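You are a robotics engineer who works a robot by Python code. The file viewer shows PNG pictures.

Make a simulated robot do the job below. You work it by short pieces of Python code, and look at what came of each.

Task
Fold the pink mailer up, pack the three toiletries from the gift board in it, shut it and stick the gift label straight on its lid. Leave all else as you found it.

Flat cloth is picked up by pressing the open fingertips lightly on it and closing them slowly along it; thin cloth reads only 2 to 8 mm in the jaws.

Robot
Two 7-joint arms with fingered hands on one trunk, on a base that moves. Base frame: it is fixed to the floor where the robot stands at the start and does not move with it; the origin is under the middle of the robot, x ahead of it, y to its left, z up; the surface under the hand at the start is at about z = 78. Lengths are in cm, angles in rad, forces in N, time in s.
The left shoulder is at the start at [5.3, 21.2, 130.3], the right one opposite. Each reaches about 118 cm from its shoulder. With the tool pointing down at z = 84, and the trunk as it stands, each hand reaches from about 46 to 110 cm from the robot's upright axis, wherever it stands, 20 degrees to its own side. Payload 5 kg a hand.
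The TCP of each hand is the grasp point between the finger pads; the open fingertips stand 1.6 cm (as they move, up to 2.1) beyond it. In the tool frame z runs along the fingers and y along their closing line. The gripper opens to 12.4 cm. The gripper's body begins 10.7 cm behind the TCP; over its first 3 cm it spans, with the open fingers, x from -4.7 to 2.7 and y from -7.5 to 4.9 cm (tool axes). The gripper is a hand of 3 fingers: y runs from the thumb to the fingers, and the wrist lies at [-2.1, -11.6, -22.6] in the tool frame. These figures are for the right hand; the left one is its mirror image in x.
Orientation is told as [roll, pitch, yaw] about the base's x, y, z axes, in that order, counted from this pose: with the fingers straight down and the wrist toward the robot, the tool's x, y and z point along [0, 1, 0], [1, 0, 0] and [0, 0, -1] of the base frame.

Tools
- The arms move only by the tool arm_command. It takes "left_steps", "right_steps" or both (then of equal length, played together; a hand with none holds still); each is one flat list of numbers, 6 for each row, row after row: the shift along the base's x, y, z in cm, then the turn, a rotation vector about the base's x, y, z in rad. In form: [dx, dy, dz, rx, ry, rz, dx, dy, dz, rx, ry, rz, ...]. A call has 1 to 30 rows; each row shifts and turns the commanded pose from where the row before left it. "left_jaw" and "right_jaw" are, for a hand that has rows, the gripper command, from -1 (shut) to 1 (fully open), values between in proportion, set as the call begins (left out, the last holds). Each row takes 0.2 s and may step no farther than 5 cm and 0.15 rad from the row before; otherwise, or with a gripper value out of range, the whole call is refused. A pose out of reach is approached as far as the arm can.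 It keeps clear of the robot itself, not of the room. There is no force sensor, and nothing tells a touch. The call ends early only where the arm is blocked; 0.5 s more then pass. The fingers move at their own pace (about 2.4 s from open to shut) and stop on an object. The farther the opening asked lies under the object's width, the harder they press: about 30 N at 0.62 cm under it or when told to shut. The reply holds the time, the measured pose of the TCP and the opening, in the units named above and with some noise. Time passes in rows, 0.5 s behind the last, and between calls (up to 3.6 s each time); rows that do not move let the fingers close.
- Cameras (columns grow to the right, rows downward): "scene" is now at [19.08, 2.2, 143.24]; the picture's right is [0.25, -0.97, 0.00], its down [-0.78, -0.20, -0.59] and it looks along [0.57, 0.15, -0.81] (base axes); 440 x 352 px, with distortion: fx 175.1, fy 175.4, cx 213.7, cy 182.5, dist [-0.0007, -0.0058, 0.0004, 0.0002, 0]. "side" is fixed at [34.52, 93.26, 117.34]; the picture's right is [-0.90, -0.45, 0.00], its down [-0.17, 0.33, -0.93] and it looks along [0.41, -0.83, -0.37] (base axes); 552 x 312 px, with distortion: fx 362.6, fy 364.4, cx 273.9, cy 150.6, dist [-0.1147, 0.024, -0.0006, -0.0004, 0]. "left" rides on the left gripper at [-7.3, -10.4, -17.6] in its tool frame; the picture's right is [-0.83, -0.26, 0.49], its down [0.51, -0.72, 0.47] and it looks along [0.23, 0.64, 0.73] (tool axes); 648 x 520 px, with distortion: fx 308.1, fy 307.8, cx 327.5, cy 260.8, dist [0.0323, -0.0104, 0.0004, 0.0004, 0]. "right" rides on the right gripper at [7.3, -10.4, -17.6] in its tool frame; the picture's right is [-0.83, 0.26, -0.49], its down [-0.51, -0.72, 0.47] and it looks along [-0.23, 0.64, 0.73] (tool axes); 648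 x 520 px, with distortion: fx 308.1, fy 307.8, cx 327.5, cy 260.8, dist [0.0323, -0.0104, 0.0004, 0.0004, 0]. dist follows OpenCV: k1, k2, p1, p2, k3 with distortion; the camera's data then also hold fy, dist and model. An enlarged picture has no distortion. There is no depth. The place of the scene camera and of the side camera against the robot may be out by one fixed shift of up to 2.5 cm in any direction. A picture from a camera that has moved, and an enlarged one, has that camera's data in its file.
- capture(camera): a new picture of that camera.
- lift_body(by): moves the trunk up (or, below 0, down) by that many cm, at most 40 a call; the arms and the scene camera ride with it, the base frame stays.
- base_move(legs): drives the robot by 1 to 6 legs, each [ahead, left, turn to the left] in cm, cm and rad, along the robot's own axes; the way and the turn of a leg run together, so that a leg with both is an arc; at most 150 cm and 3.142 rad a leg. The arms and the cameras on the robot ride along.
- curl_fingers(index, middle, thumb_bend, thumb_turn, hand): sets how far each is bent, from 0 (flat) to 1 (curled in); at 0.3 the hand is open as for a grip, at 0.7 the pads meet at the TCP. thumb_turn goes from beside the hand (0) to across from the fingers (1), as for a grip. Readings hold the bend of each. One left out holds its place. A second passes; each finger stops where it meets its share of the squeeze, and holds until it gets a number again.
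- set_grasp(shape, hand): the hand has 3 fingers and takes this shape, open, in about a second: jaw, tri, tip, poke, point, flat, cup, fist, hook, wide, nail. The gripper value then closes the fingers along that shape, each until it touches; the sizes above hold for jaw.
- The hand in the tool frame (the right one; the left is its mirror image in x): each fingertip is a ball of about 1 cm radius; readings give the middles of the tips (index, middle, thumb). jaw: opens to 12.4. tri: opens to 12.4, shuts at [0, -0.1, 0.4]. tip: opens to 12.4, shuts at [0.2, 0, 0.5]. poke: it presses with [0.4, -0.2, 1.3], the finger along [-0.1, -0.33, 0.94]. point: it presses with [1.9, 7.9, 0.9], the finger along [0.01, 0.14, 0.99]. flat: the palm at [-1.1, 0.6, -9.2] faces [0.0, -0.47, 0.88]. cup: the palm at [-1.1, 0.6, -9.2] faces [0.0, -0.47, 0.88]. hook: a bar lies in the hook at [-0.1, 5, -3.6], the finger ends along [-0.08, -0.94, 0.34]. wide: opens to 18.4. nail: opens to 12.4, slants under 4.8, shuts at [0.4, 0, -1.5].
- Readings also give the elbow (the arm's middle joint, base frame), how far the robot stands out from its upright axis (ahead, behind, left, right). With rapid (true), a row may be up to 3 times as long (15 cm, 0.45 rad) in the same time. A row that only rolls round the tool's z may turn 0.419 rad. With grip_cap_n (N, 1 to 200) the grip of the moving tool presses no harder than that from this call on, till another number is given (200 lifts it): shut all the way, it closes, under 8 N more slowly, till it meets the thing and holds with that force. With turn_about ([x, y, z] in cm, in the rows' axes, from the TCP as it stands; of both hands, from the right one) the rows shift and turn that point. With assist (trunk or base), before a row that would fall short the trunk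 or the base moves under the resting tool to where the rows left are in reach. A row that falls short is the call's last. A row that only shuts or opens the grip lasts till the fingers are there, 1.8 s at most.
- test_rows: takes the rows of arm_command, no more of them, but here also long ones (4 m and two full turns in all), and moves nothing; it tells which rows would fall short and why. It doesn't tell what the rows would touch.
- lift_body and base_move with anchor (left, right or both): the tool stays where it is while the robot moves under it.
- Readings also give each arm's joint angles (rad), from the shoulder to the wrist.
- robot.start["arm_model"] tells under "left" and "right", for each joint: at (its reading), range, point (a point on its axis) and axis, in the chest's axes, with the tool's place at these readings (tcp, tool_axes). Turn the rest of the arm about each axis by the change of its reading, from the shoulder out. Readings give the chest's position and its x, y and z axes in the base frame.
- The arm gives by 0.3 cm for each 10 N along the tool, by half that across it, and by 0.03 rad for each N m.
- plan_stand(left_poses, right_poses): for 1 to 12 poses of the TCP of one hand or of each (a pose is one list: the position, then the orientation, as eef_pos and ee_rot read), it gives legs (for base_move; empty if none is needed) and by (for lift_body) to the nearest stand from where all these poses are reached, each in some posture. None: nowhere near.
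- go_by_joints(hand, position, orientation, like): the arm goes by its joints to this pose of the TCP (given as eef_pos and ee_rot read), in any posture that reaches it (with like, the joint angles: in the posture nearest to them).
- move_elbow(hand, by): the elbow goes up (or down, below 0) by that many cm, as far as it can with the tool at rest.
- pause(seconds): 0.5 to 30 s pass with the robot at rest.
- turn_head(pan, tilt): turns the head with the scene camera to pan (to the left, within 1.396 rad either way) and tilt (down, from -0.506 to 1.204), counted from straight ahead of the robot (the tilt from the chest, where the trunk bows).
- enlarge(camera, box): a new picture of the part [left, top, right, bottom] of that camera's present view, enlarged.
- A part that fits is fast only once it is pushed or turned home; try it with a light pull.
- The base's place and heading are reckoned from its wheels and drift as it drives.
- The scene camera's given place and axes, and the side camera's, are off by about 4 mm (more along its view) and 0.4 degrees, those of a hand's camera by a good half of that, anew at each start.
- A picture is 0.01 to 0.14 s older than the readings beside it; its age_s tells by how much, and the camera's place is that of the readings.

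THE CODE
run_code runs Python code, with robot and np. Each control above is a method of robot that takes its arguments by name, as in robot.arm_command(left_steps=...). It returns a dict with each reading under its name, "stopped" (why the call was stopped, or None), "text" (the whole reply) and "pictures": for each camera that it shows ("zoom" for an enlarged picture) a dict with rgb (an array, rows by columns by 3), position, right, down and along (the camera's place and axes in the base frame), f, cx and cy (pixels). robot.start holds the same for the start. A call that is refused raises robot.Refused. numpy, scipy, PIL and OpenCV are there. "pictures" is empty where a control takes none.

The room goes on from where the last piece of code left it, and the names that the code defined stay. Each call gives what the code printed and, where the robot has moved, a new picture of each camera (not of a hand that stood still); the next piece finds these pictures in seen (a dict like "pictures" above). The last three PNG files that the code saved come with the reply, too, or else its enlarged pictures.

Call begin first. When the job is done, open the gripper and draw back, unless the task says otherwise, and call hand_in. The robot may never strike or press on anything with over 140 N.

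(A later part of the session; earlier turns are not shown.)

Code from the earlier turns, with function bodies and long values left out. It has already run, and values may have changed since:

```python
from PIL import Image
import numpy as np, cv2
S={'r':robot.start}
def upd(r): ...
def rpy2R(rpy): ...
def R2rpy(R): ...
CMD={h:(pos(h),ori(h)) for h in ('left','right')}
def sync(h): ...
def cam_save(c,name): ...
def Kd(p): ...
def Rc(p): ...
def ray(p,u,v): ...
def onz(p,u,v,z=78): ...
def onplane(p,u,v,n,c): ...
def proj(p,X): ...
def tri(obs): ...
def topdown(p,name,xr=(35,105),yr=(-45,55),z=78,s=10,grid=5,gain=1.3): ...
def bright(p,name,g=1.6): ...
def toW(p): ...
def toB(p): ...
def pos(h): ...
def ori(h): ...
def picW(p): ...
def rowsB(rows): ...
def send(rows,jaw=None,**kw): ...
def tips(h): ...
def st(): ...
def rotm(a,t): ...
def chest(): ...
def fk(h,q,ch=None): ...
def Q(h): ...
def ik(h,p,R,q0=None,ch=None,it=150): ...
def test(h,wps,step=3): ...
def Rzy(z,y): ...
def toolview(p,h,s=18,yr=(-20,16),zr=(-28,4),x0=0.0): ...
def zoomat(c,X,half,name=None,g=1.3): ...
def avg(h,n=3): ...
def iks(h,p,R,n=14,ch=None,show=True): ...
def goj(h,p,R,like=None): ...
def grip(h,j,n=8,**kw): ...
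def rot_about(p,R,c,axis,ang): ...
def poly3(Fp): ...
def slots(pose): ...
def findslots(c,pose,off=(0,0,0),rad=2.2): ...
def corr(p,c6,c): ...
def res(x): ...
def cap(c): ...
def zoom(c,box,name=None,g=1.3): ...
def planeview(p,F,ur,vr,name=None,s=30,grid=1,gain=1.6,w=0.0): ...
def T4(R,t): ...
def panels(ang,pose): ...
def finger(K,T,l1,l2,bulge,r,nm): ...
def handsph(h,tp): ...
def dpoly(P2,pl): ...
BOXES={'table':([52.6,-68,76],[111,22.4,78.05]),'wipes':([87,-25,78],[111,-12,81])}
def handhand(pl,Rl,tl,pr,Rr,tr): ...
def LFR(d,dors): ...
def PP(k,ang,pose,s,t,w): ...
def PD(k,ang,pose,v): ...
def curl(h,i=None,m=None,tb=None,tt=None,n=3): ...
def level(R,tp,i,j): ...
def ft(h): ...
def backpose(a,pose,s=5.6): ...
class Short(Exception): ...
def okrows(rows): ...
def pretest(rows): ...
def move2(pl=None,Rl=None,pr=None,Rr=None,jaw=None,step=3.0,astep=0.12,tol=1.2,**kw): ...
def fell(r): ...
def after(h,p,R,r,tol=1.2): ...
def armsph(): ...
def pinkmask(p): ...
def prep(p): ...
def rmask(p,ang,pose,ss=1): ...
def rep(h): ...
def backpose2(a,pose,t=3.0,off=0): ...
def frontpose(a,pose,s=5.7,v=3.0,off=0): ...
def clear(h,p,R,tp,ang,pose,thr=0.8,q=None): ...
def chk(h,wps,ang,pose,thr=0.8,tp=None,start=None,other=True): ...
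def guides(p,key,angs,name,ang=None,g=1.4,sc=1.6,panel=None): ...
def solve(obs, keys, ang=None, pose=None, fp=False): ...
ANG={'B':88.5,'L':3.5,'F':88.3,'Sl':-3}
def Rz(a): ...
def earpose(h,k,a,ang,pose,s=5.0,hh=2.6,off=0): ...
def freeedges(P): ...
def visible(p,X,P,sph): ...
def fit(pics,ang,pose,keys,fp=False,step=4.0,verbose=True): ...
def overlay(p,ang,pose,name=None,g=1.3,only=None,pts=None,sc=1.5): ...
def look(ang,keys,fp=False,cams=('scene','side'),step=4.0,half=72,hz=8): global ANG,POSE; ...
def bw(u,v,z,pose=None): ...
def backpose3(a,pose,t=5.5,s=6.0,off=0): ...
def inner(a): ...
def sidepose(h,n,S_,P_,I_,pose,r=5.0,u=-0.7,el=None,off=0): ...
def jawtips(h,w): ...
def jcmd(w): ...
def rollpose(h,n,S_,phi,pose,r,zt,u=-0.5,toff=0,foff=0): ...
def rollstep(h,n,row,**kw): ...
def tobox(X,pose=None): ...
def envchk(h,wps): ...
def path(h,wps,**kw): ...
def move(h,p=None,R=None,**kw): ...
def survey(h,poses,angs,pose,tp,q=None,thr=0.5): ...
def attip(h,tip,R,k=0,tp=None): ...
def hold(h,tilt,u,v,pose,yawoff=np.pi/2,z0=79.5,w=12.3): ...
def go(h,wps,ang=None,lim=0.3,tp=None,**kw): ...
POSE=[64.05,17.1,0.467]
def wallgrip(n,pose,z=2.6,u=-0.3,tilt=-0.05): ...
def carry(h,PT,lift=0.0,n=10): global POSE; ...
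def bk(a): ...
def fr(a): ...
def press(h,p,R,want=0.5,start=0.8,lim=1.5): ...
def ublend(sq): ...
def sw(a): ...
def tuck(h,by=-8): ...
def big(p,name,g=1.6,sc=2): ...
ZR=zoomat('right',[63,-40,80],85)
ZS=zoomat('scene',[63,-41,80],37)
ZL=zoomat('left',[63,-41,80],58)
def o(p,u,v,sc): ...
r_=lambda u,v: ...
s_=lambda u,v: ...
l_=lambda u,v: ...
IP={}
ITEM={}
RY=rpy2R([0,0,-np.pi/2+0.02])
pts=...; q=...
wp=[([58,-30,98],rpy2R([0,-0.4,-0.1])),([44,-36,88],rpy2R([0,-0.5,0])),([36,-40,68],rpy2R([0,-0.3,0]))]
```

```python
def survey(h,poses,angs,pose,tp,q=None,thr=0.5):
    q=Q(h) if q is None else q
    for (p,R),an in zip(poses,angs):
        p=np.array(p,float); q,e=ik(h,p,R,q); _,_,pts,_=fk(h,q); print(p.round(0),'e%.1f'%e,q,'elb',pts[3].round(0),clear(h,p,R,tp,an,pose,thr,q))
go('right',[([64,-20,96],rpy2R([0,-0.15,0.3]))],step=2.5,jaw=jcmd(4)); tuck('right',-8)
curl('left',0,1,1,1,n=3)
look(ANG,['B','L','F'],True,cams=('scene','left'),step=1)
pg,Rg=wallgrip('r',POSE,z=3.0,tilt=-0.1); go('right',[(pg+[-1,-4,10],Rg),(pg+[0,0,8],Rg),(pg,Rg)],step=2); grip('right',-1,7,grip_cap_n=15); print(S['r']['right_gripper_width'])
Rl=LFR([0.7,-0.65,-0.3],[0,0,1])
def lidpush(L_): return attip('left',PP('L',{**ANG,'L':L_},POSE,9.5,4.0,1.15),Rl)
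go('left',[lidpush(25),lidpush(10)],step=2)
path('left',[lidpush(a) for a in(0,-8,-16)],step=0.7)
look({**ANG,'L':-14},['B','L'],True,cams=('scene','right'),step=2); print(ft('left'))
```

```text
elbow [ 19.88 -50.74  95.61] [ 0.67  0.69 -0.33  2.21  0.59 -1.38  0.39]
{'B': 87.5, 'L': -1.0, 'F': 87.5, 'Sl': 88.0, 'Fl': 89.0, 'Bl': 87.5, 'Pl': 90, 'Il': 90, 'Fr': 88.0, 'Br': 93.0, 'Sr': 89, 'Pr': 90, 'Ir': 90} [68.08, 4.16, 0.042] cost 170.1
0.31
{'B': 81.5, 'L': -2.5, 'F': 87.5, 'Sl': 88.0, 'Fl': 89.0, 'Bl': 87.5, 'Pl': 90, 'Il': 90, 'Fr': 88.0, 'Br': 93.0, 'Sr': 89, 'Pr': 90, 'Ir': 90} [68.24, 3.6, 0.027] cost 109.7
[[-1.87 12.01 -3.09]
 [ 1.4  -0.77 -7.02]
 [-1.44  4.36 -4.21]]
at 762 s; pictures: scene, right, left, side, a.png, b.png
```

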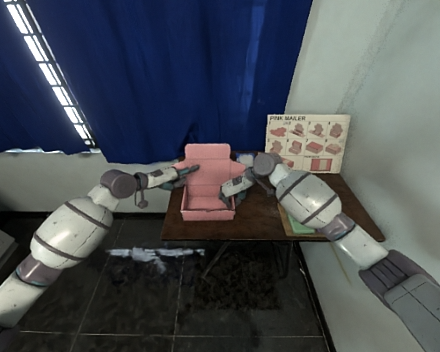

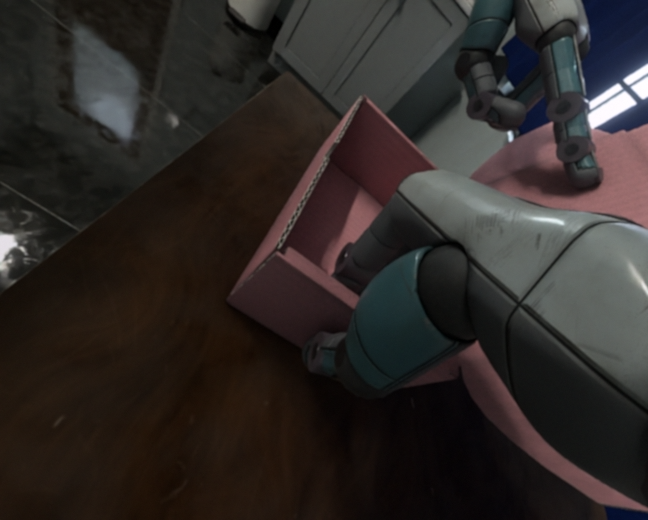

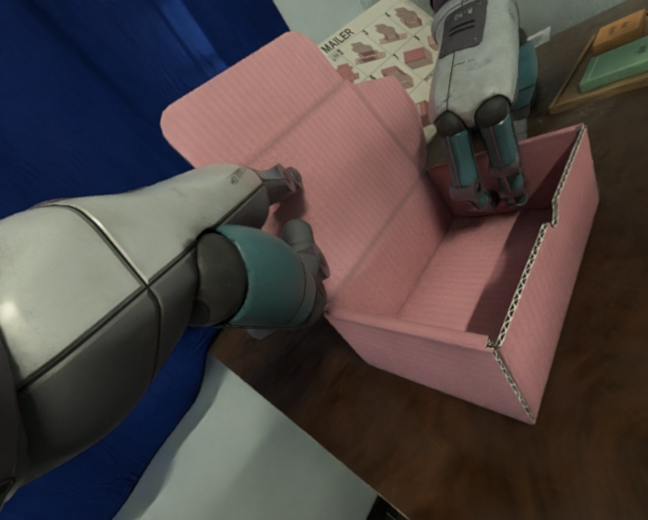

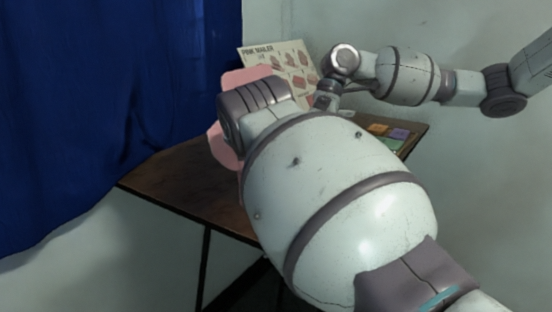

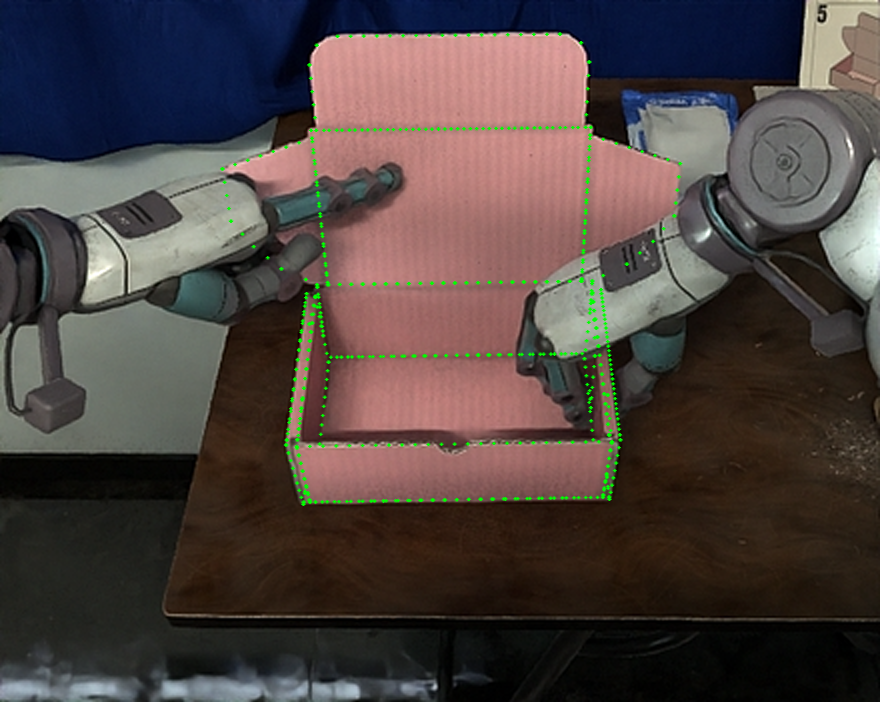

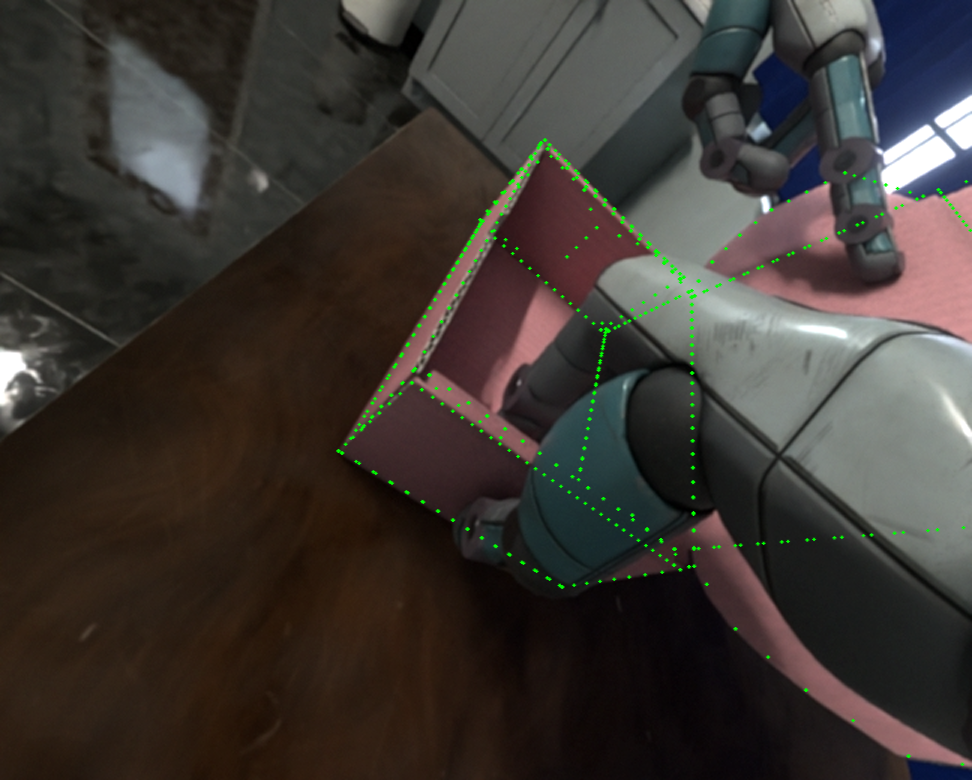

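```python
import inspect
st()
print(POSE,ANG)
```

```text
left [70.9  16.43 87.72] [ 0.   -0.39 -0.75] w 6.18 fingers bend [0.0, 1.0, 1.0, 0.93] elb [19.49 50.95 95.67] q [ 0.68  0.7  -0.42  1.88  1.04 -0.82 -0.29] 
   tips [[76.9, 8.28, 95.12], [69.39, 19.75, 93.93], [71.7, 13.71, 93.27]]
right [68.23 -6.33 81.25] [-0.1  -0.    1.61] w 0.28 jaw bend [0.69, 0.71, 0.65, 1.0] elb [ 32.49 -42.57  97.46] q [ 0.99  0.52 -0.73  1.61  1.26 -1.32 -1.  ] 
   tips [[67.32, -5.83, 80.5], [69.67, -5.47, 80.93], [68.25, -8.11, 80.86]]
t 761.5 base [-5.45, 32.6, -0.112] chest [  3.02   0.12 131.07]
[68.24, 3.5999999999999996, 0.027499999999999993] {'B': 81.5, 'L': -2.5, 'F': 87.5, 'Sl': 88.0, 'Fl': 89.0, 'Bl': 87.5, 'Pl': 90, 'Il': 90, 'Fr': 88.0, 'Br': 93.0, 'Sr': 89, 'Pr': 90, 'Ir': 90}
at 762 s; pictures: none, as the robot has not moved
```

```python
from PIL import Image
for c,n in (('scene','a.png'),('side','b.png'),('right','c.png')):
    p=cap(c)
    im=Image.fromarray(p['rgb']); im=im.resize((im.width*2,im.height*2),Image.LANCZOS) if c!='right' else im
    im.save(n)
print(lidpush(-16), lidpush(10))
print(ITEM); print(IP); print(BOXES)
```

```text
(array([72.7 , 16.03, 87.07]), array([[ 0.68,  0.68,  0.28],
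       [ 0.73, -0.63, -0.26],
       [ 0.  ,  0.38, -0.93]])) (array([68.41, 15.91, 87.42]), array([[ 0.68,  0.68,  0.28],
       [ 0.73, -0.63, -0.26],
       [ 0.  ,  0.38, -0.93]]))
{'g': {'c': array([ 61.2 , -35.  ,  79.72]), 'lx': np.float64(12.416683251022778), 'ly': np.float64(8.420665780259082), 'yaw': np.float64(0.015867053540007347)}, 'o': {'c': array([ 65.52, -45.57,  80.29]), 'lx': np.float64(4.957636824620585), 'ly': np.float64(7.353349772942094), 'yaw': np.float64(0.020888537893653126)}, 'p': {'c': array([ 58.29, -45.31,  79.99]), 'lx': np.float64(4.9575382543921735), 'ly': np.float64(8.960945969846435), 'yaw': np.float64(0.025361906652304145)}}
{'gFL': array([ 67.31, -30.7 ,  79.71]), 'gFR': array([ 67.51, -39.14,  79.65]), 'gNL': array([ 54.92, -30.88,  79.76]), 'gNR': array([ 55.07, -39.28,  79.78]), 'gFLb': array([ 67.36, -30.76,  78.54]), 'gNLb': array([ 54.95, -30.87,  78.69]), 'oFL': array([ 67.89, -41.83,  80.31]), 'oFR': array([ 68.11, -49.24,  80.25]), 'oNL': array([ 62.97, -41.96,  80.27]), 'oNR': array([ 63.12, -49.25,  80.35]), 'oFLb': array([ 67.85, -41.77,  78.75]), 'pFL': array([ 60.65, -40.8 ,  80.04]), 'pFR': array([ 60.9 , -49.72,  79.94]), 'pNL': array([ 55.68, -40.86,  80.03]), 'pNR': array([ 55.95, -49.85,  79.96]), 'rimNL': array([ 54.31, -27.79,  78.76]), 'rimFR': array([ 69.66, -52.11,  79.04])}
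{'table': ([52.6, -68, 76], [111, 22.4, 78.05]), 'wipes': ([87, -25, 78], [111, -12, 81]), 'card': ([91, -68, 78], [111, -25, 84]), 'disp': ([73, -44, 78], [85, -31, 86.5]), 'board': ([54, -52.3, 78], [70, -27.7, 80.3]), 'wall': ([-100, -100, 0], [200, -68.5, 300]), 'curtain': ([112, -100, 60], [200, 200, 300]), 'card2': ([95, -68, 84], [111, -25, 90]), 'card3': ([99, -68, 90], [111, -25, 97]), 'card4': ([103, -68, 97], [111, -25, 105])}
at 762 s; pictures: a.png, b.png, c.png
```

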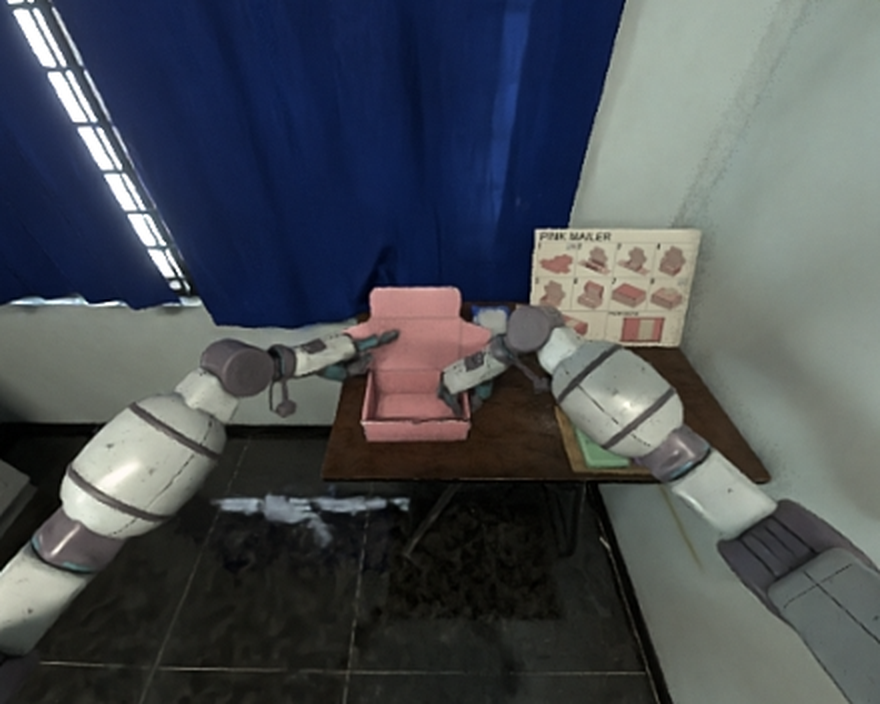

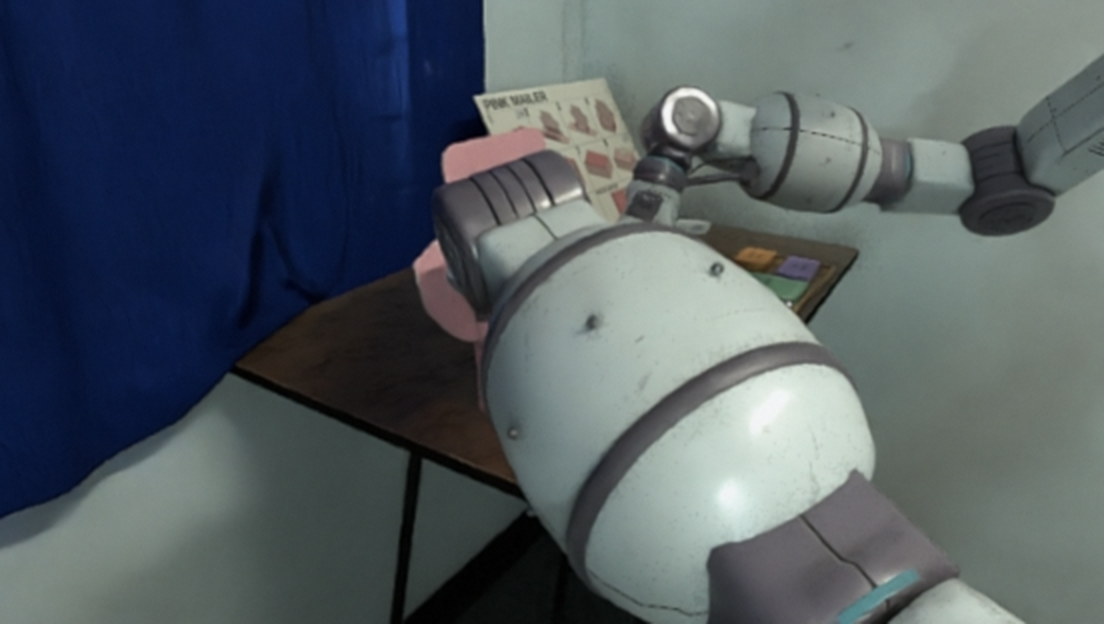

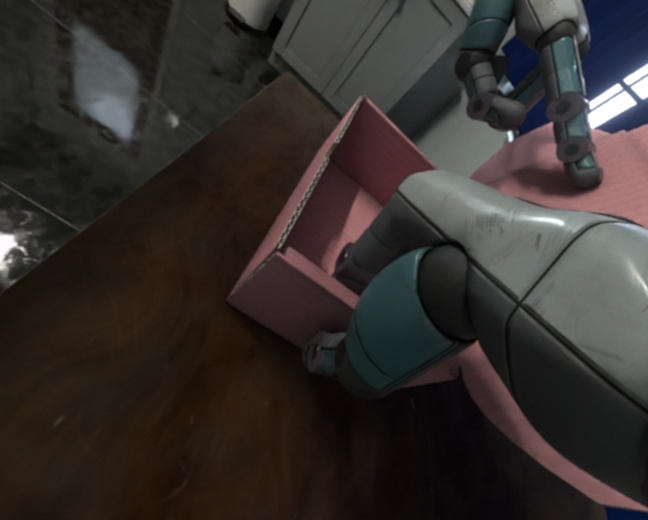

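```python
p,R=lidpush(25); print(p)
move('left',p,R,step=1.0)
r=look(ANG,['B','L'],False,cams=('scene','right'))
print(ANG,POSE)
```

```text
[66.   15.85 86.73]
{'B': 84.0, 'L': -0.8, 'F': 87.5, 'Sl': 88.0, 'Fl': 89.0, 'Bl': 87.5, 'Pl': 90, 'Il': 90, 'Fr': 88.0, 'Br': 93.0, 'Sr': 89, 'Pr': 90, 'Ir': 90} [68.24, 3.6, 0.027] cost 99.2
{'B': 84.0, 'L': -0.75, 'F': 87.5, 'Sl': 88.0, 'Fl': 89.0, 'Bl': 87.5, 'Pl': 90, 'Il': 90, 'Fr': 88.0, 'Br': 93.0, 'Sr': 89, 'Pr': 90, 'Ir': 90} [68.24, 3.5999999999999996, 0.027499999999999993]
at 763 s; pictures: scene, left, side, a.png, b.png
```

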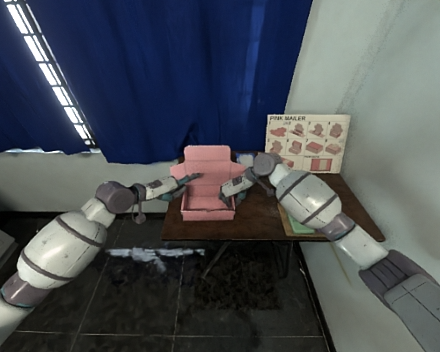

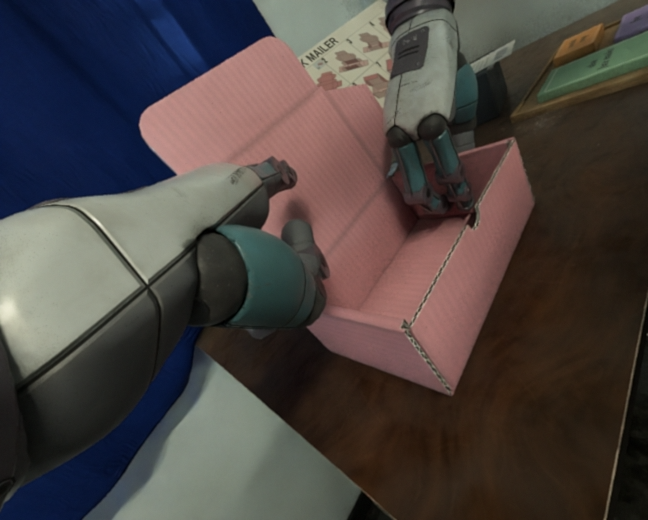

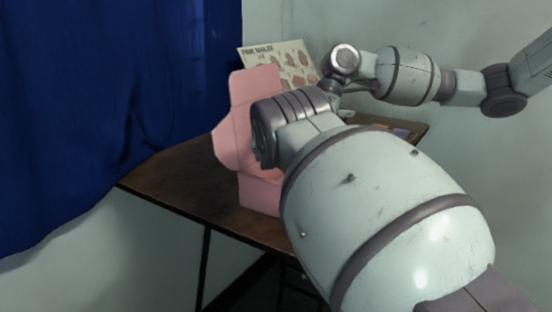

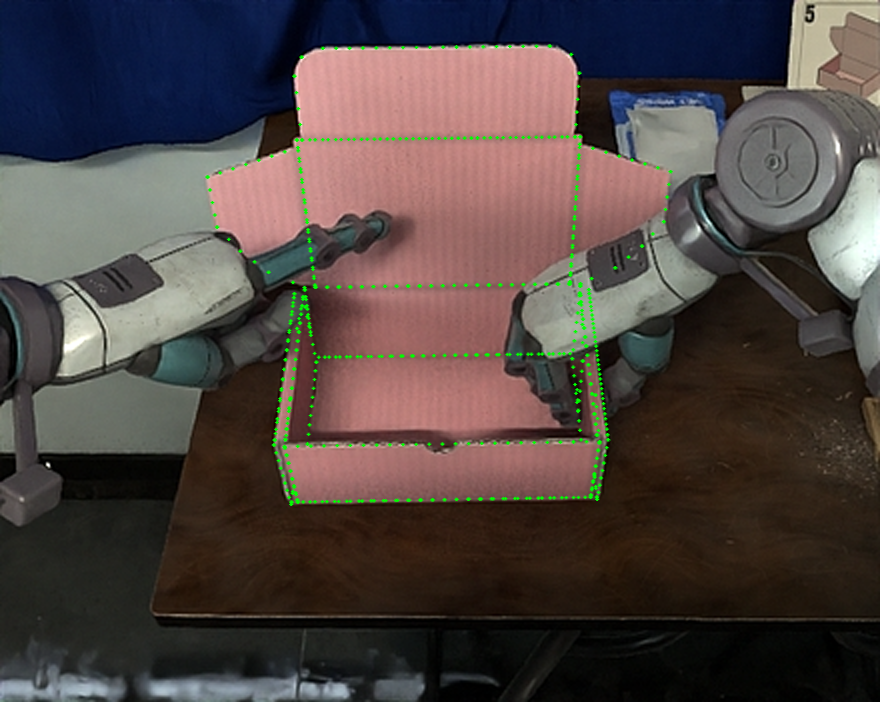

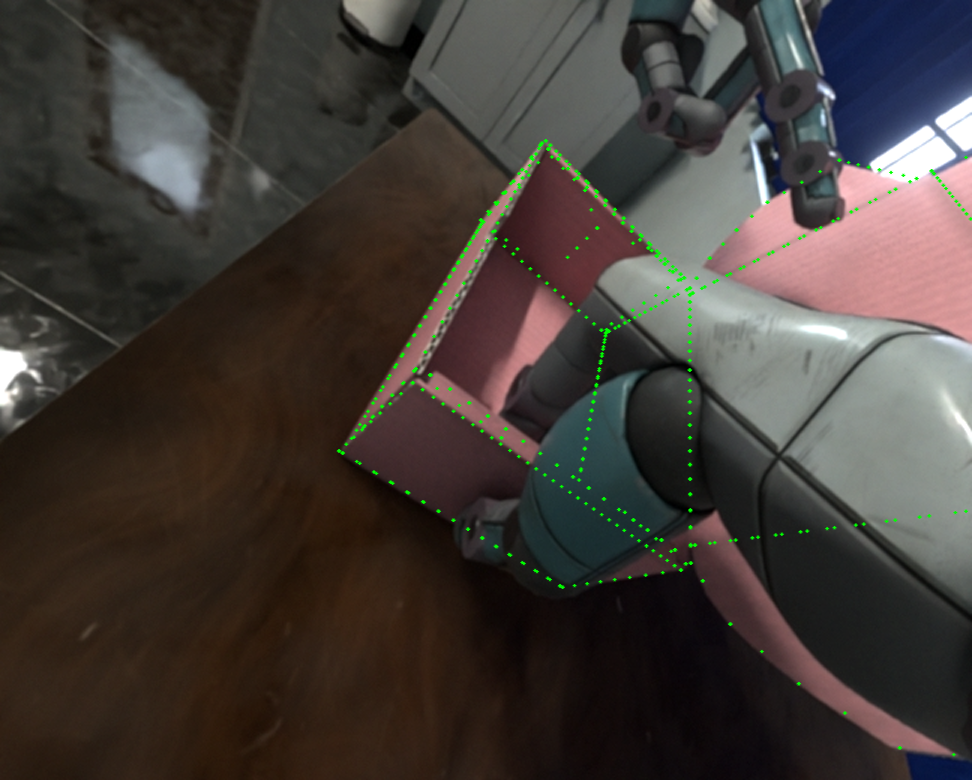

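```python
grip('right',jcmd(4),6)
rep('right')
p=pos('right'); R=ori('right')
path('right',[(p+np.array([-0.3,0,5]),R),(p+np.array([-1.5,0,10]),R),(p+np.array([-6,-6,14]),R)],step=2.0)
p=pos('left'); R=ori('left')
path('left',[(p+np.array([-3,2,4]),R),(p+np.array([-6,5,10]),R)],step=2.5)
st()
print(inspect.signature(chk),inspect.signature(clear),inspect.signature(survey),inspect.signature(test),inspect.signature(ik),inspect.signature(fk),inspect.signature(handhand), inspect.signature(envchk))
```

```text
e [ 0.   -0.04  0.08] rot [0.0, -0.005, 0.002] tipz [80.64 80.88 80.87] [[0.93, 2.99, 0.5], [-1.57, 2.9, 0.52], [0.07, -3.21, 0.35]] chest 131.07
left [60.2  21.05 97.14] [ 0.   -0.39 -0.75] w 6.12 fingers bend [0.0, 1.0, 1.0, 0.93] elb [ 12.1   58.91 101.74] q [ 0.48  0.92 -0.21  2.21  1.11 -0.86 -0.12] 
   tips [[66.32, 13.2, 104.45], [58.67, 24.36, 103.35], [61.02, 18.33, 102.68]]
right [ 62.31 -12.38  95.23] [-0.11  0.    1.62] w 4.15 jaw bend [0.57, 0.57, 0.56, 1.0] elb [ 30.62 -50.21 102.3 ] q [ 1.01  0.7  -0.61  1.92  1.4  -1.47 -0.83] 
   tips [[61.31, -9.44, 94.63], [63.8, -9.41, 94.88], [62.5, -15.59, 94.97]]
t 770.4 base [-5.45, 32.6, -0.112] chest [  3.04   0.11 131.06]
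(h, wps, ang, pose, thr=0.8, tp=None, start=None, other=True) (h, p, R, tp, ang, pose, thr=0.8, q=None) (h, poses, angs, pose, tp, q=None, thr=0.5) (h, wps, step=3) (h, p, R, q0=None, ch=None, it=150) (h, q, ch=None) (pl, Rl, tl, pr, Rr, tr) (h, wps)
at 770 s; pictures: scene, right, left, side
```

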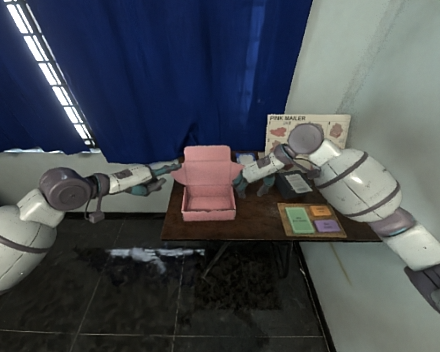

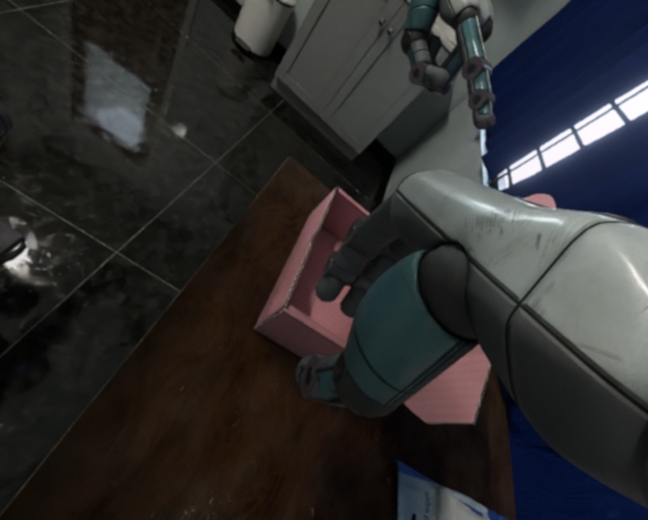

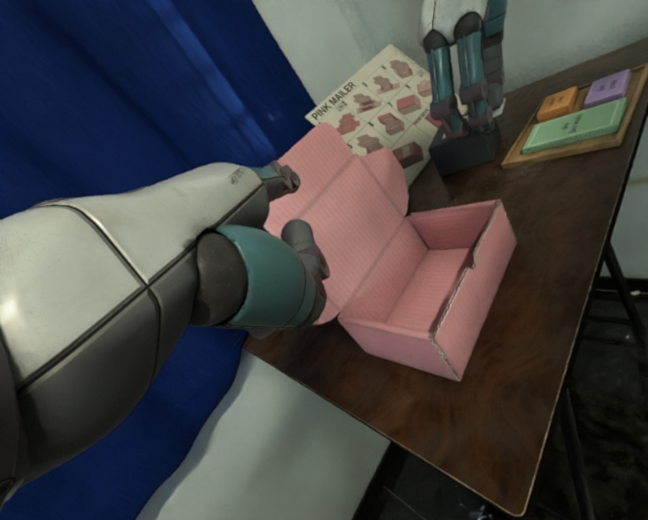

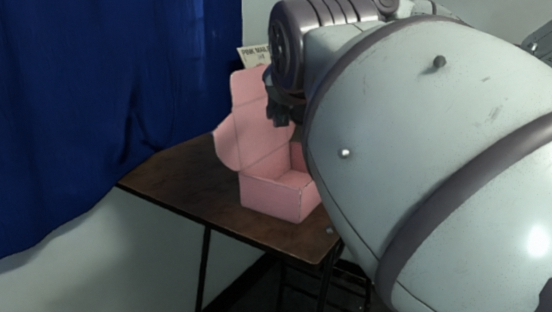

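```python
R0=ori('right'); p0=pos('right')
wps=[(np.array([54,-16,98.]),rpy2R([0,0,1.2])),(np.array([46,-24,96.]),rpy2R([0,0,0.7])),(np.array([41,-32,88.]),rpy2R([0,0,0.3])),(np.array([38,-38,76.]),rpy2R([0,0.0,0.2]))]
print(test('right',wps))
print(envchk('right',wps))
q=Q('right')
for p,R in wps:
    r=ik('right',p,R,q)
    print(r if not isinstance(r,tuple) else [np.round(x,2) if hasattr(x,'shape') else x for x in r])
    q=r[0] if isinstance(r,tuple) else r
    f=fk('right',q)
    print(type(f), [np.round(x,1) for x in f][:1], )
print(f)
```

```text
10 every row is in reach
right fingertips at the last pose, as now bent (base frame): [[26.8, -6.6, 75.4], [29.2, -6.4, 75.7], [28.5, -12.6, 75.7]]
every row is in reach
right fingertips at the last pose, as now bent (base frame): [[26.8, -6.6, 75.4], [29.2, -6.4, 75.7], [28.5, -12.6, 75.7]]
REFUSED right elbow wall -0.3 at [ 46. -24.  96.]
Traceback (most recent call last):
  File "code105", line 4, in <module>
    print(envchk('right',wps))
          ~~~~~~^^^^^^^^^^^^^
  File "code67", line 17, in envchk
    if (d<lim).any(): i=np.argmin(d-lim); print('REFUSED',h,names[i],k,round(d[i],1),'at',pp); raise Short()
                                                                                               ^^^^^^^^^^^^^
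Short
at 770 s; pictures: scene, side
```

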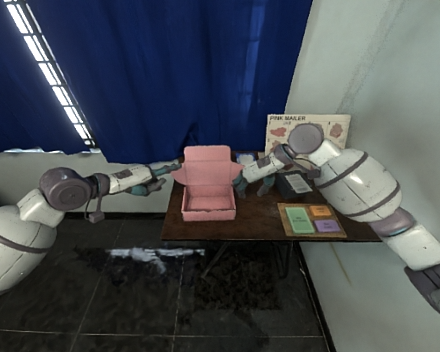

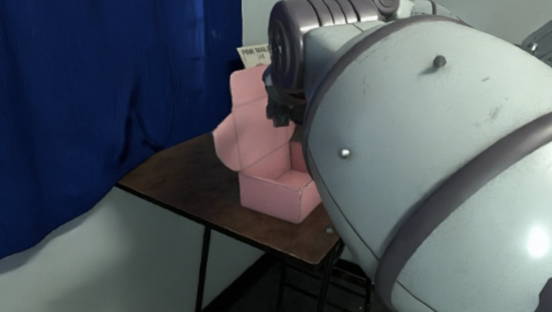

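```python
q=Q('right'); print(q)
f=fk('right',q); print(f)
r=ik('right',pos('right'),ori('right'),q); print(r)
print(robot.start['arm_model']['right'].keys())
print([ (j['range']) for j in robot.start['arm_model']['right']['joints']] if 'joints' in robot.start['arm_model']['right'] else robot.start['arm_model']['right'])
```

```text
[ 1.01  0.7  -0.61  1.92  1.4  -1.47 -0.83]
(array([ 62.18, -12.4 ,  95.13]), array([[-0.99, -0.05,  0.11],
       [-0.04,  1.  ,  0.  ],
       [-0.11,  0.  , -0.99]]), array([[  4.96, -12.68, 130.35],
       [  5.  , -21.05, 130.35],
       [ 11.68, -30.27, 121.61],
       [ 30.42, -50.2 , 101.96],
       [ 42.46, -42.92, 105.79],
       [ 62.44, -23.98, 117.78],
       [ 62.75, -20.65, 113.42]]), array([[ 0.  , -1.  ,  0.  ],
       [-0.8 , -0.  , -0.61],
       [ 0.47, -0.64, -0.61],
       [ 0.14, -0.63,  0.77],
       [ 0.67,  0.63,  0.4 ],
       [ 0.75, -0.55, -0.37],
       [ 0.06,  0.61, -0.79]]))
(array([ 1.5 ,  0.61, -1.19,  1.64,  1.72, -1.97, -2.19]), 0.0026339725537470474)
dict_keys(['at', 'range', 'point', 'axis', 'slides', 'tcp', 'tool_axes'])
{'at': [0.85067, 0.20944, -0.07522, 2.17381, 0.21276, -1.98933, 0.19687], 'range': [[-1.15192, 2.96706], [-0.40143, 2.56563], [-2.56563, 2.56563], [0.03491, 2.51327], [-2.86234, 2.86234], [-2.00713, 2.00713], [-3.00197, 3.00197]], 'point': [[2.0, -12.8, 0.0], [2.0, -21.17, 0.0], [12.55, -24.16, -9.26], [39.58, -30.86, -28.2], [45.02, -28.8, -14.83], [49.05, -23.44, 14.44], [53.7, -23.44, 11.51]], 'axis': [[0.0, -1.0, 0.0], [-0.6594, 0.0, -0.7518], [0.7353, -0.2079, -0.645], [-0.1063, -0.9754, 0.1932], [0.1342, 0.1785, 0.9748], [0.1041, -0.9807, 0.1653], [0.8459, -0.0001, -0.5334]], 'slides': [False, False, False, False, False, False, False], 'tcp': [67.87, -21.31, -2.54], 'tool_axes':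 [[0.0003, 1.0, 0.0003], [0.935, -0.0004, 0.3546], [0.3546, 0.0001, -0.935]]}
at 770 s; pictures: none, as the robot has not moved
```

```python
def jinterp(h,q0,q1,n=8):
    for a in np.linspace(0,1,n+1):
        q=q0+(q1-q0)*a
        p,R,P,A=fk(h,q)
        print(round(a,2),'tcp',np.round(p,1),'elb',np.round(P[3],1),'wr',np.round(P[5],1),'z',np.round(R[:,2],2))
q0=Q('right')
for q1 in ([0.0,0.3,-0.1,1.9,0.6,-0.9,-0.3],[-0.3,0.3,0.0,2.0,0.3,-0.8,0.0],[0.3,0.4,-0.2,2.3,0.8,-1.2,-0.4]):
    print(q1); jinterp('right',q0,np.array(q1),6)
```

```text
[0.0, 0.3, -0.1, 1.9, 0.6, -0.9, -0.3]
0.0 tcp [ 62.2 -12.4  95.1] elb [ 30.4 -50.2 102. ] wr [ 62.4 -24.  117.8] z [ 0.11  0.   -0.99]
0.17 tcp [ 61.7 -10.6  89.1] elb [ 26.2 -47.8  96.7] wr [ 60.6 -23.7 110.8] z [ 0.07  0.06 -1.  ]
0.33 tcp [60.5 -9.7 83. ] elb [ 20.9 -45.4  92.2] wr [ 57.7 -23.8 103.9] z [ 0.05  0.12 -0.99]
0.5 tcp [58.3 -9.9 76.7] elb [ 14.5 -42.9  88.7] wr [ 53.9 -24.3  97.2] z [ 0.02  0.16 -0.99]
0.67 tcp [ 55.  -11.2  70.3] elb [  7.5 -40.3  86.5] wr [ 48.9 -25.1  90.7] z [-0.    0.18 -0.98]
0.83 tcp [ 50.3 -13.6  64. ] elb [ -0.1 -37.6  85.6] wr [ 42.7 -26.1  84.8] z [-0.03  0.19 -0.98]
1.0 tcp [ 43.8 -17.   58. ] elb [ -7.8 -34.9  86.2] wr [ 35.3 -27.4  79.6] z [-0.06  0.17 -0.98]
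[-0.3, 0.3, 0.0, 2.0, 0.3, -0.8, 0.0]
0.0 tcp [ 62.2 -12.4  95.1] elb [ 30.4 -50.2 102. ] wr [ 62.4 -24.  117.8] z [ 0.11  0.   -0.99]
0.17 tcp [ 60.8 -11.   87.2] elb [ 24.5 -47.9  95.7] wr [ 59.3 -23.9 109.1] z [ 0.06  0.05 -1.  ]
0.33 tcp [ 58.2 -11.   79.5] elb [ 17.  -45.5  90.9] wr [ 54.7 -24.4 100.9] z [ 0.01  0.09 -1.  ]
0.5 tcp [ 54.1 -12.6  72. ] elb [  8.3 -43.   87.8] wr [ 48.6 -25.4  93.3] z [-0.02  0.12 -0.99]
0.67 tcp [ 48.1 -15.8  64.9] elb [ -1.2 -40.5  86.9] wr [ 40.9 -26.8  86.6] z [-0.06  0.13 -0.99]
0.83 tcp [ 40.1 -20.5  58.7] elb [-10.9 -37.9  88.4] wr [ 31.8 -28.6  81.4] z [-0.09  0.1  -0.99]
1.0 tcp [ 29.8 -26.2  54.2] elb [-20.2 -35.3  92.1] wr [ 21.5 -30.7  77.9] z [-0.13  0.04 -0.99]
[0.3, 0.4, -0.2, 2.3, 0.8, -1.2, -0.4]
0.0 tcp [ 62.2 -12.4  95.1] elb [ 30.4 -50.2 102. ] wr [ 62.4 -24.  117.8] z [ 0.11  0.   -0.99]
0.17 tcp [60.3 -9.8 92.9] elb [ 27.6 -48.4  98.1] wr [ 59.4 -22.5 114.9] z [ 0.12  0.05 -0.99]
0.33 tcp [58.5 -7.7 91.3] elb [ 24.3 -46.6  94.6] wr [ 56.2 -21.6 112.5] z [ 0.13  0.1  -0.99]
0.5 tcp [56.7 -6.3 90. ] elb [ 20.3 -44.8  91.6] wr [ 52.8 -21.2 110.3] z [ 0.14  0.14 -0.98]
0.67 tcp [54.9 -5.7 89.1] elb [ 15.9 -42.9  89. ] wr [ 49.2 -21.1 108.4] z [ 0.16  0.18 -0.97]
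0.83 tcp [53.2 -5.8 88.4] elb [ 11.  -41.   87.1] wr [ 45.5 -21.4 106.9] z [ 0.19  0.22 -0.96]
1.0 tcp [51.5 -6.7 87.8] elb [  5.8 -39.   85.9] wr [ 41.7 -22.  105.6] z [ 0.21  0.24 -0.95]
at 770 s; pictures: none, as the robot has not moved
```

```python
tuck('right',-8); print(np.round(Q('right'),2))
def elb(h):
    return fk(h,Q(h))[2][3]
print(elb('right'))
for p,R in [(np.array([52,-11,94.]),rpy2R([0,-0.1,1.4])),(np.array([44,-12,86.]),rpy2R([0,-0.1,1.2])),(np.array([41,-17,74.]),rpy2R([0,-0.05,0.9])),(np.array([37,-26,62.]),rpy2R([0,0,0.6]))]:
    try:
        path('right',[(p,R)],step=3)
    except Short:
        print('short'); break
    print(np.round(pos('right'),1),np.round(elb('right'),1),np.round(Q('right'),2))
    if elb('right')[1]<-50: tuck('right',-6); print('tucked',np.round(elb('right'),1))
st()
```

```text
elbow [ 29.27 -40.82  94.19] [ 0.87  0.45 -0.31  1.92  1.21 -1.75 -0.9 ]
[ 0.87  0.45 -0.31  1.92  1.21 -1.75 -0.9 ]
[ 29.11 -40.87  93.94]
PROBLEM right [ 0.17 -0.11 -0.04] 1.627 []
short
left [60.19 21.06 97.14] [ 0.   -0.39 -0.75] w 6.12 fingers bend [0.0, 1.0, 1.0, 0.93] elb [ 11.98  59.08 101.22] q [ 0.49  0.92 -0.21  2.21  1.11 -0.87 -0.12] 
   tips [[67.87, 30.17, 100.4], [56.27, 23.49, 102.67], [62.5, 24.91, 101.46]]
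right [ 52.17 -11.11  93.96] [-0.21  0.01  3.02] w 4.15 jaw bend [0.57, 0.57, 0.56, 1.0] elb [ 37.76 -50.56 110.73] q [ 1.35  0.73 -1.11  1.89  1.85 -1.8  -1.93] 
   tips [[52.85, -13.97, 92.77], [50.37, -13.75, 92.99], [52.38, -8.0, 94.23]]
t 774.6 base [-5.45, 32.61, -0.112] chest [  3.17  -0.05 130.95]
at 775 s; pictures: scene, right, side
```

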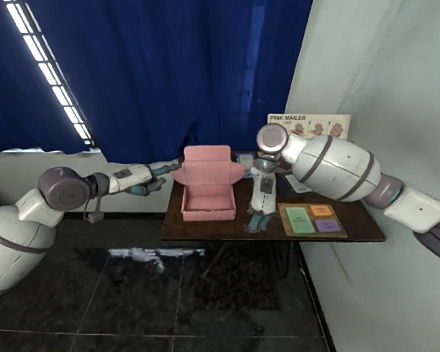

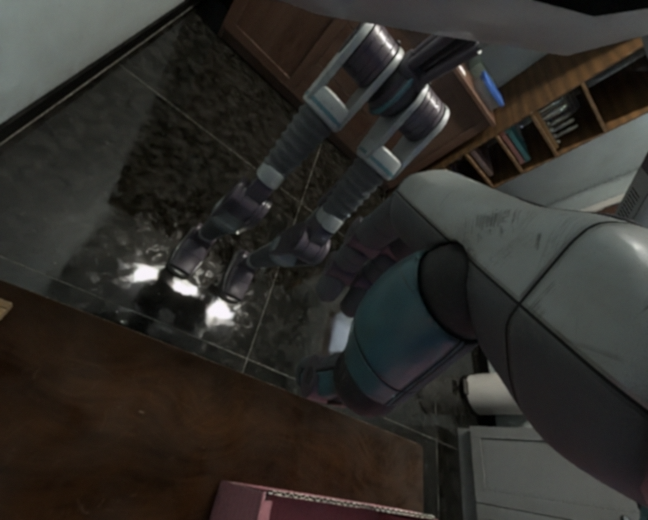

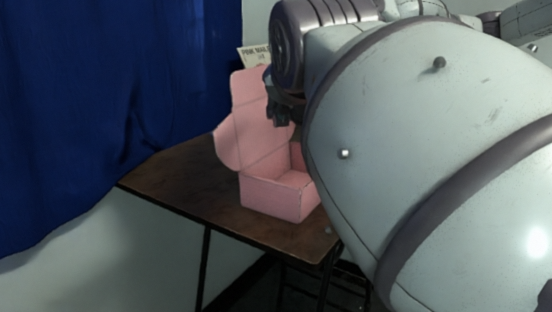

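```python
import types
def usedby(name):
    out=[]
    def names(co):
        s=set(co.co_names)
        for k in co.co_consts:
            if isinstance(k,types.CodeType): s|=names(k)
        return s
    for k,v in list(globals().items()):
        if isinstance(v,types.FunctionType) and name in names(v.__code__): out.append(k)
    return out
for nm in ['R0','p0','q0','f','r','q','im','n','c','p','R','wps','q1','elb','time']:
    print(nm,usedby(nm))
R0=np.array([[0,1,0],[1,0,0],[0,0,-1.]]).T
sync('right'); sync('left')
st()
print(np.round(CMD['right'][1],2)); print(np.round(fk('right',Q('right'))[1],2))
print(np.round(CMD['left'][1],2)); print(np.round(fk('left',Q('left'))[1],2))
# list of global non-function names that helpers depend on
import builtins
dep=set()
for k,v in list(globals().items()):
    if isinstance(v,types.FunctionType):
        def names(co):
            s=set(co.co_names)
            for k in co.co_consts:
                if isinstance(k,types.CodeType): s|=names(k)
            return s
        dep|={x for x in names(v.__code__) if x in globals() and not isinstance(globals()[x],(types.FunctionType,types.ModuleType))}
print(sorted(dep))
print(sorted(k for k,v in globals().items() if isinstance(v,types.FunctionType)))
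```

```text
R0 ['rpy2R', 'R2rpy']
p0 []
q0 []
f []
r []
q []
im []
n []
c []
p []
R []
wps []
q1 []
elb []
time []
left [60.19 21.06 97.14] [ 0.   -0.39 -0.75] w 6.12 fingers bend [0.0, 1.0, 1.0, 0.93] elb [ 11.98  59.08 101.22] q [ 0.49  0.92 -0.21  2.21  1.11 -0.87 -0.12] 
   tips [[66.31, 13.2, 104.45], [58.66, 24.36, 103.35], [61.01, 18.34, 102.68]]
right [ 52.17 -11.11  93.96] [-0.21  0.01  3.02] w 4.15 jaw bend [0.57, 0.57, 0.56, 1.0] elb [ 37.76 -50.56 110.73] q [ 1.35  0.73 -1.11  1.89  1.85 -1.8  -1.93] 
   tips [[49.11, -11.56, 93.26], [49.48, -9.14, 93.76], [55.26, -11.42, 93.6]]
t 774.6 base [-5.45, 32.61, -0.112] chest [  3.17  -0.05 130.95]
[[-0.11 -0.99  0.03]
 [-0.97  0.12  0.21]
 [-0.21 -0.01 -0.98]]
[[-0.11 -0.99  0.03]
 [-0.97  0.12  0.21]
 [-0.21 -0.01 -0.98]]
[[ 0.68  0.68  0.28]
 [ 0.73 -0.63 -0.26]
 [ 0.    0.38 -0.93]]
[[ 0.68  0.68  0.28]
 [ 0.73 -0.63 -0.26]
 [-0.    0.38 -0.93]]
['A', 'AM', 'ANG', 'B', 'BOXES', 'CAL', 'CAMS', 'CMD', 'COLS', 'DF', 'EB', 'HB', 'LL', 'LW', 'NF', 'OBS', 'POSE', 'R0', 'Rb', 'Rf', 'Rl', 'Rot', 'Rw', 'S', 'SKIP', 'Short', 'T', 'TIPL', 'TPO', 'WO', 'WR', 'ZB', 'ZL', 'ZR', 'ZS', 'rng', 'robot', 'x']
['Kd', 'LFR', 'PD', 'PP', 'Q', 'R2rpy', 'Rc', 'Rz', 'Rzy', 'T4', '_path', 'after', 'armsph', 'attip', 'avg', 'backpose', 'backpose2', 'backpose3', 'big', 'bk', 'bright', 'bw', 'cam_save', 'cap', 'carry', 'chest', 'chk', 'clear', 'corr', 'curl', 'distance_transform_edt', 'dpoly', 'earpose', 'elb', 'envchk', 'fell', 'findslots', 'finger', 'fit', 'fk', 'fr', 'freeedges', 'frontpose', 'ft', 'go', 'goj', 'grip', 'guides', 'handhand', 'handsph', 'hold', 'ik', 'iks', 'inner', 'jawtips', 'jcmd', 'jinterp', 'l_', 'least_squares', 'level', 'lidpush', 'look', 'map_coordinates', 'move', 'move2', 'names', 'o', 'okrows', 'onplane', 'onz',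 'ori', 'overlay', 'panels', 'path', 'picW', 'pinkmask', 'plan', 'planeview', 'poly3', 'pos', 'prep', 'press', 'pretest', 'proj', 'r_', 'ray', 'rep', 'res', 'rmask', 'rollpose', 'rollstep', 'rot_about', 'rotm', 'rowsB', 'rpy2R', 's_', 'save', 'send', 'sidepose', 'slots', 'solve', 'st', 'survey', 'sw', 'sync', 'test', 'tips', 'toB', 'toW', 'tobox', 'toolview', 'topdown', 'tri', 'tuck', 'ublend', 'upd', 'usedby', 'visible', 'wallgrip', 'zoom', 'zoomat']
at 775 s; pictures: none, as the robot has not moved
```

```python
path('right',[(np.array([52,-11,94.]),rpy2R([-0.1,-0.05,2.2])),(np.array([52,-11,94.]),rpy2R([0,-0.1,1.4]))],step=3)
print(np.round(pos('right'),1),np.round(elb('right'),1),np.round(Q('right'),2))
if elb('right')[1]<-46: tuck('right',-8)
for p_,R_ in [(np.array([44,-12,86.]),rpy2R([0,-0.1,1.2])),(np.array([41,-17,74.]),rpy2R([0,-0.05,0.9])),(np.array([37,-26,62.]),rpy2R([0,0,0.6]))]:
    try:
        path('right',[(p_,R_)],step=3)
    except Short:
        print('short'); break
    print(np.round(pos('right'),1),np.round(elb('right'),1),np.round(Q('right'),2))
    if elb('right')[1]<-50: tuck('right',-6); print('tucked',np.round(elb('right'),1))
st()
```

```text
REFUSED right elbow wall 2.5 at [ 52. -11.  94.]
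Traceback (most recent call last):
  File "code110", line 1, in <module>
    path('right',[(np.array([52,-11,94.]),rpy2R([-0.1,-0.05,2.2])),(np.array([52,-11,94.]),rpy2R([0,-0.1,1.4]))],step=3)
    ~~~~^^^^^^^^^^^^^^^^^^^^^^^^^^^^^^^^^^^^^^^^^^^^^^^^^^^^^^^^^^^^^^^^^^^^^^^^^^^^^^^^^^^^^^^^^^^^^^^^^^^^^^^^^^^^^^^^
  File "code67", line 21, in path
    envchk(h,wps); return _path(h,wps,**kw)
    ~~~~~~^^^^^^^
  File "code67", line 17, in envchk
    if (d<lim).any(): i=np.argmin(d-lim); print('REFUSED',h,names[i],k,round(d[i],1),'at',pp); raise Short()
                                                                                               ^^^^^^^^^^^^^
Short
at 775 s; pictures: none, as the robot has not moved
```

```python
def safe_r(wps_,step=3,ylim=-47):
    for p_,R_ in wps_:
        if elb('right')[1]<ylim: tuck('right',-7)
        path('right',[(np.array(p_,float),R_)],step=step)
        print(np.round(pos('right'),1),'elb',np.round(elb('right'),1),np.round(Q('right'),2))
tuck('right',-7)
safe_r([([52,-10,92.],rpy2R([-0.1,-0.05,2.6])),([52,-10,92.],rpy2R([-0.05,-0.05,2.1])),([50,-10,90.],rpy2R([0,-0.1,1.5])),([44,-12,84.],rpy2R([0,-0.1,1.2])),([41,-17,74.],rpy2R([0,-0.05,0.9])),([37,-26,62.],rpy2R([0,0,0.6]))])
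st()
```

```text
elbow [ 35.81 -47.73 104.83] [ 1.18  0.65 -0.88  1.89  1.76 -1.96 -1.9 ]
elbow [ 35.38 -46.94 103.53] [ 1.14  0.62 -0.83  1.89  1.73 -2.   -1.89]
[51.9 -9.9 92.1] elb [ 35.1 -50.5 106.7] [ 1.21  0.72 -0.98  1.88  1.79 -1.69 -1.55]
elbow [ 32.57 -45.88  99.64] [ 1.03  0.59 -0.71  1.89  1.66 -1.9  -1.52]
[51.9 -9.9 92.1] elb [ 29.6 -51.2 101.9] [ 1.    0.73 -0.74  1.98  1.62 -1.57 -1.13]
elbow [ 27.29 -44.79  95.03] [ 0.85  0.55 -0.48  1.99  1.49 -1.8  -1.13]
[49.9 -9.9 90. ] elb [ 19.  -49.   93.7] [ 0.64  0.65 -0.39  2.16  1.29 -1.46 -0.67]
elbow [ 16.77 -37.1   86.34] [ 0.54  0.35 -0.16  2.16  1.13 -1.77 -0.79]
[ 43.8 -12.   84.2] elb [  3.6 -39.6  86. ] [ 0.25  0.4  -0.1   2.31  0.96 -1.53 -0.66]
[ 40.8 -16.8  74.2] elb [ -7.9 -37.1  87. ] [-0.01  0.34 -0.    2.26  0.75 -1.3  -0.66]
[ 36.8 -26.   61.9] elb [-15.6 -33.9  89. ] [-0.18  0.26  0.13  2.07  0.69 -1.02 -0.7 ]
left [60.14 21.03 97.25] [ 0.   -0.39 -0.75] w 6.12 fingers bend [0.0, 1.0, 1.0, 0.93] elb [ 11.71  58.78 101.27] q [ 0.48  0.92 -0.21  2.21  1.11 -0.86 -0.12] 
   tips [[66.26, 13.17, 104.55], [58.61, 24.33, 103.46], [60.95, 18.31, 102.79]]
right [ 36.84 -25.97  61.87] [-0.  -0.   0.6] w 4.15 jaw bend [0.57, 0.57, 0.56, 1.0] elb [-15.67 -33.75  89.18] q [-0.18  0.26  0.13  2.07  0.69 -1.02 -0.7 ] 
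   tips [[38.79, -23.52, 61.38], [40.13, -25.64, 61.36], [34.27, -27.7, 61.48]]
t 788.5 base [-5.45, 32.6, -0.112] chest [  3.18  -0.   131.01]
at 788 s; pictures: scene, right, side
```

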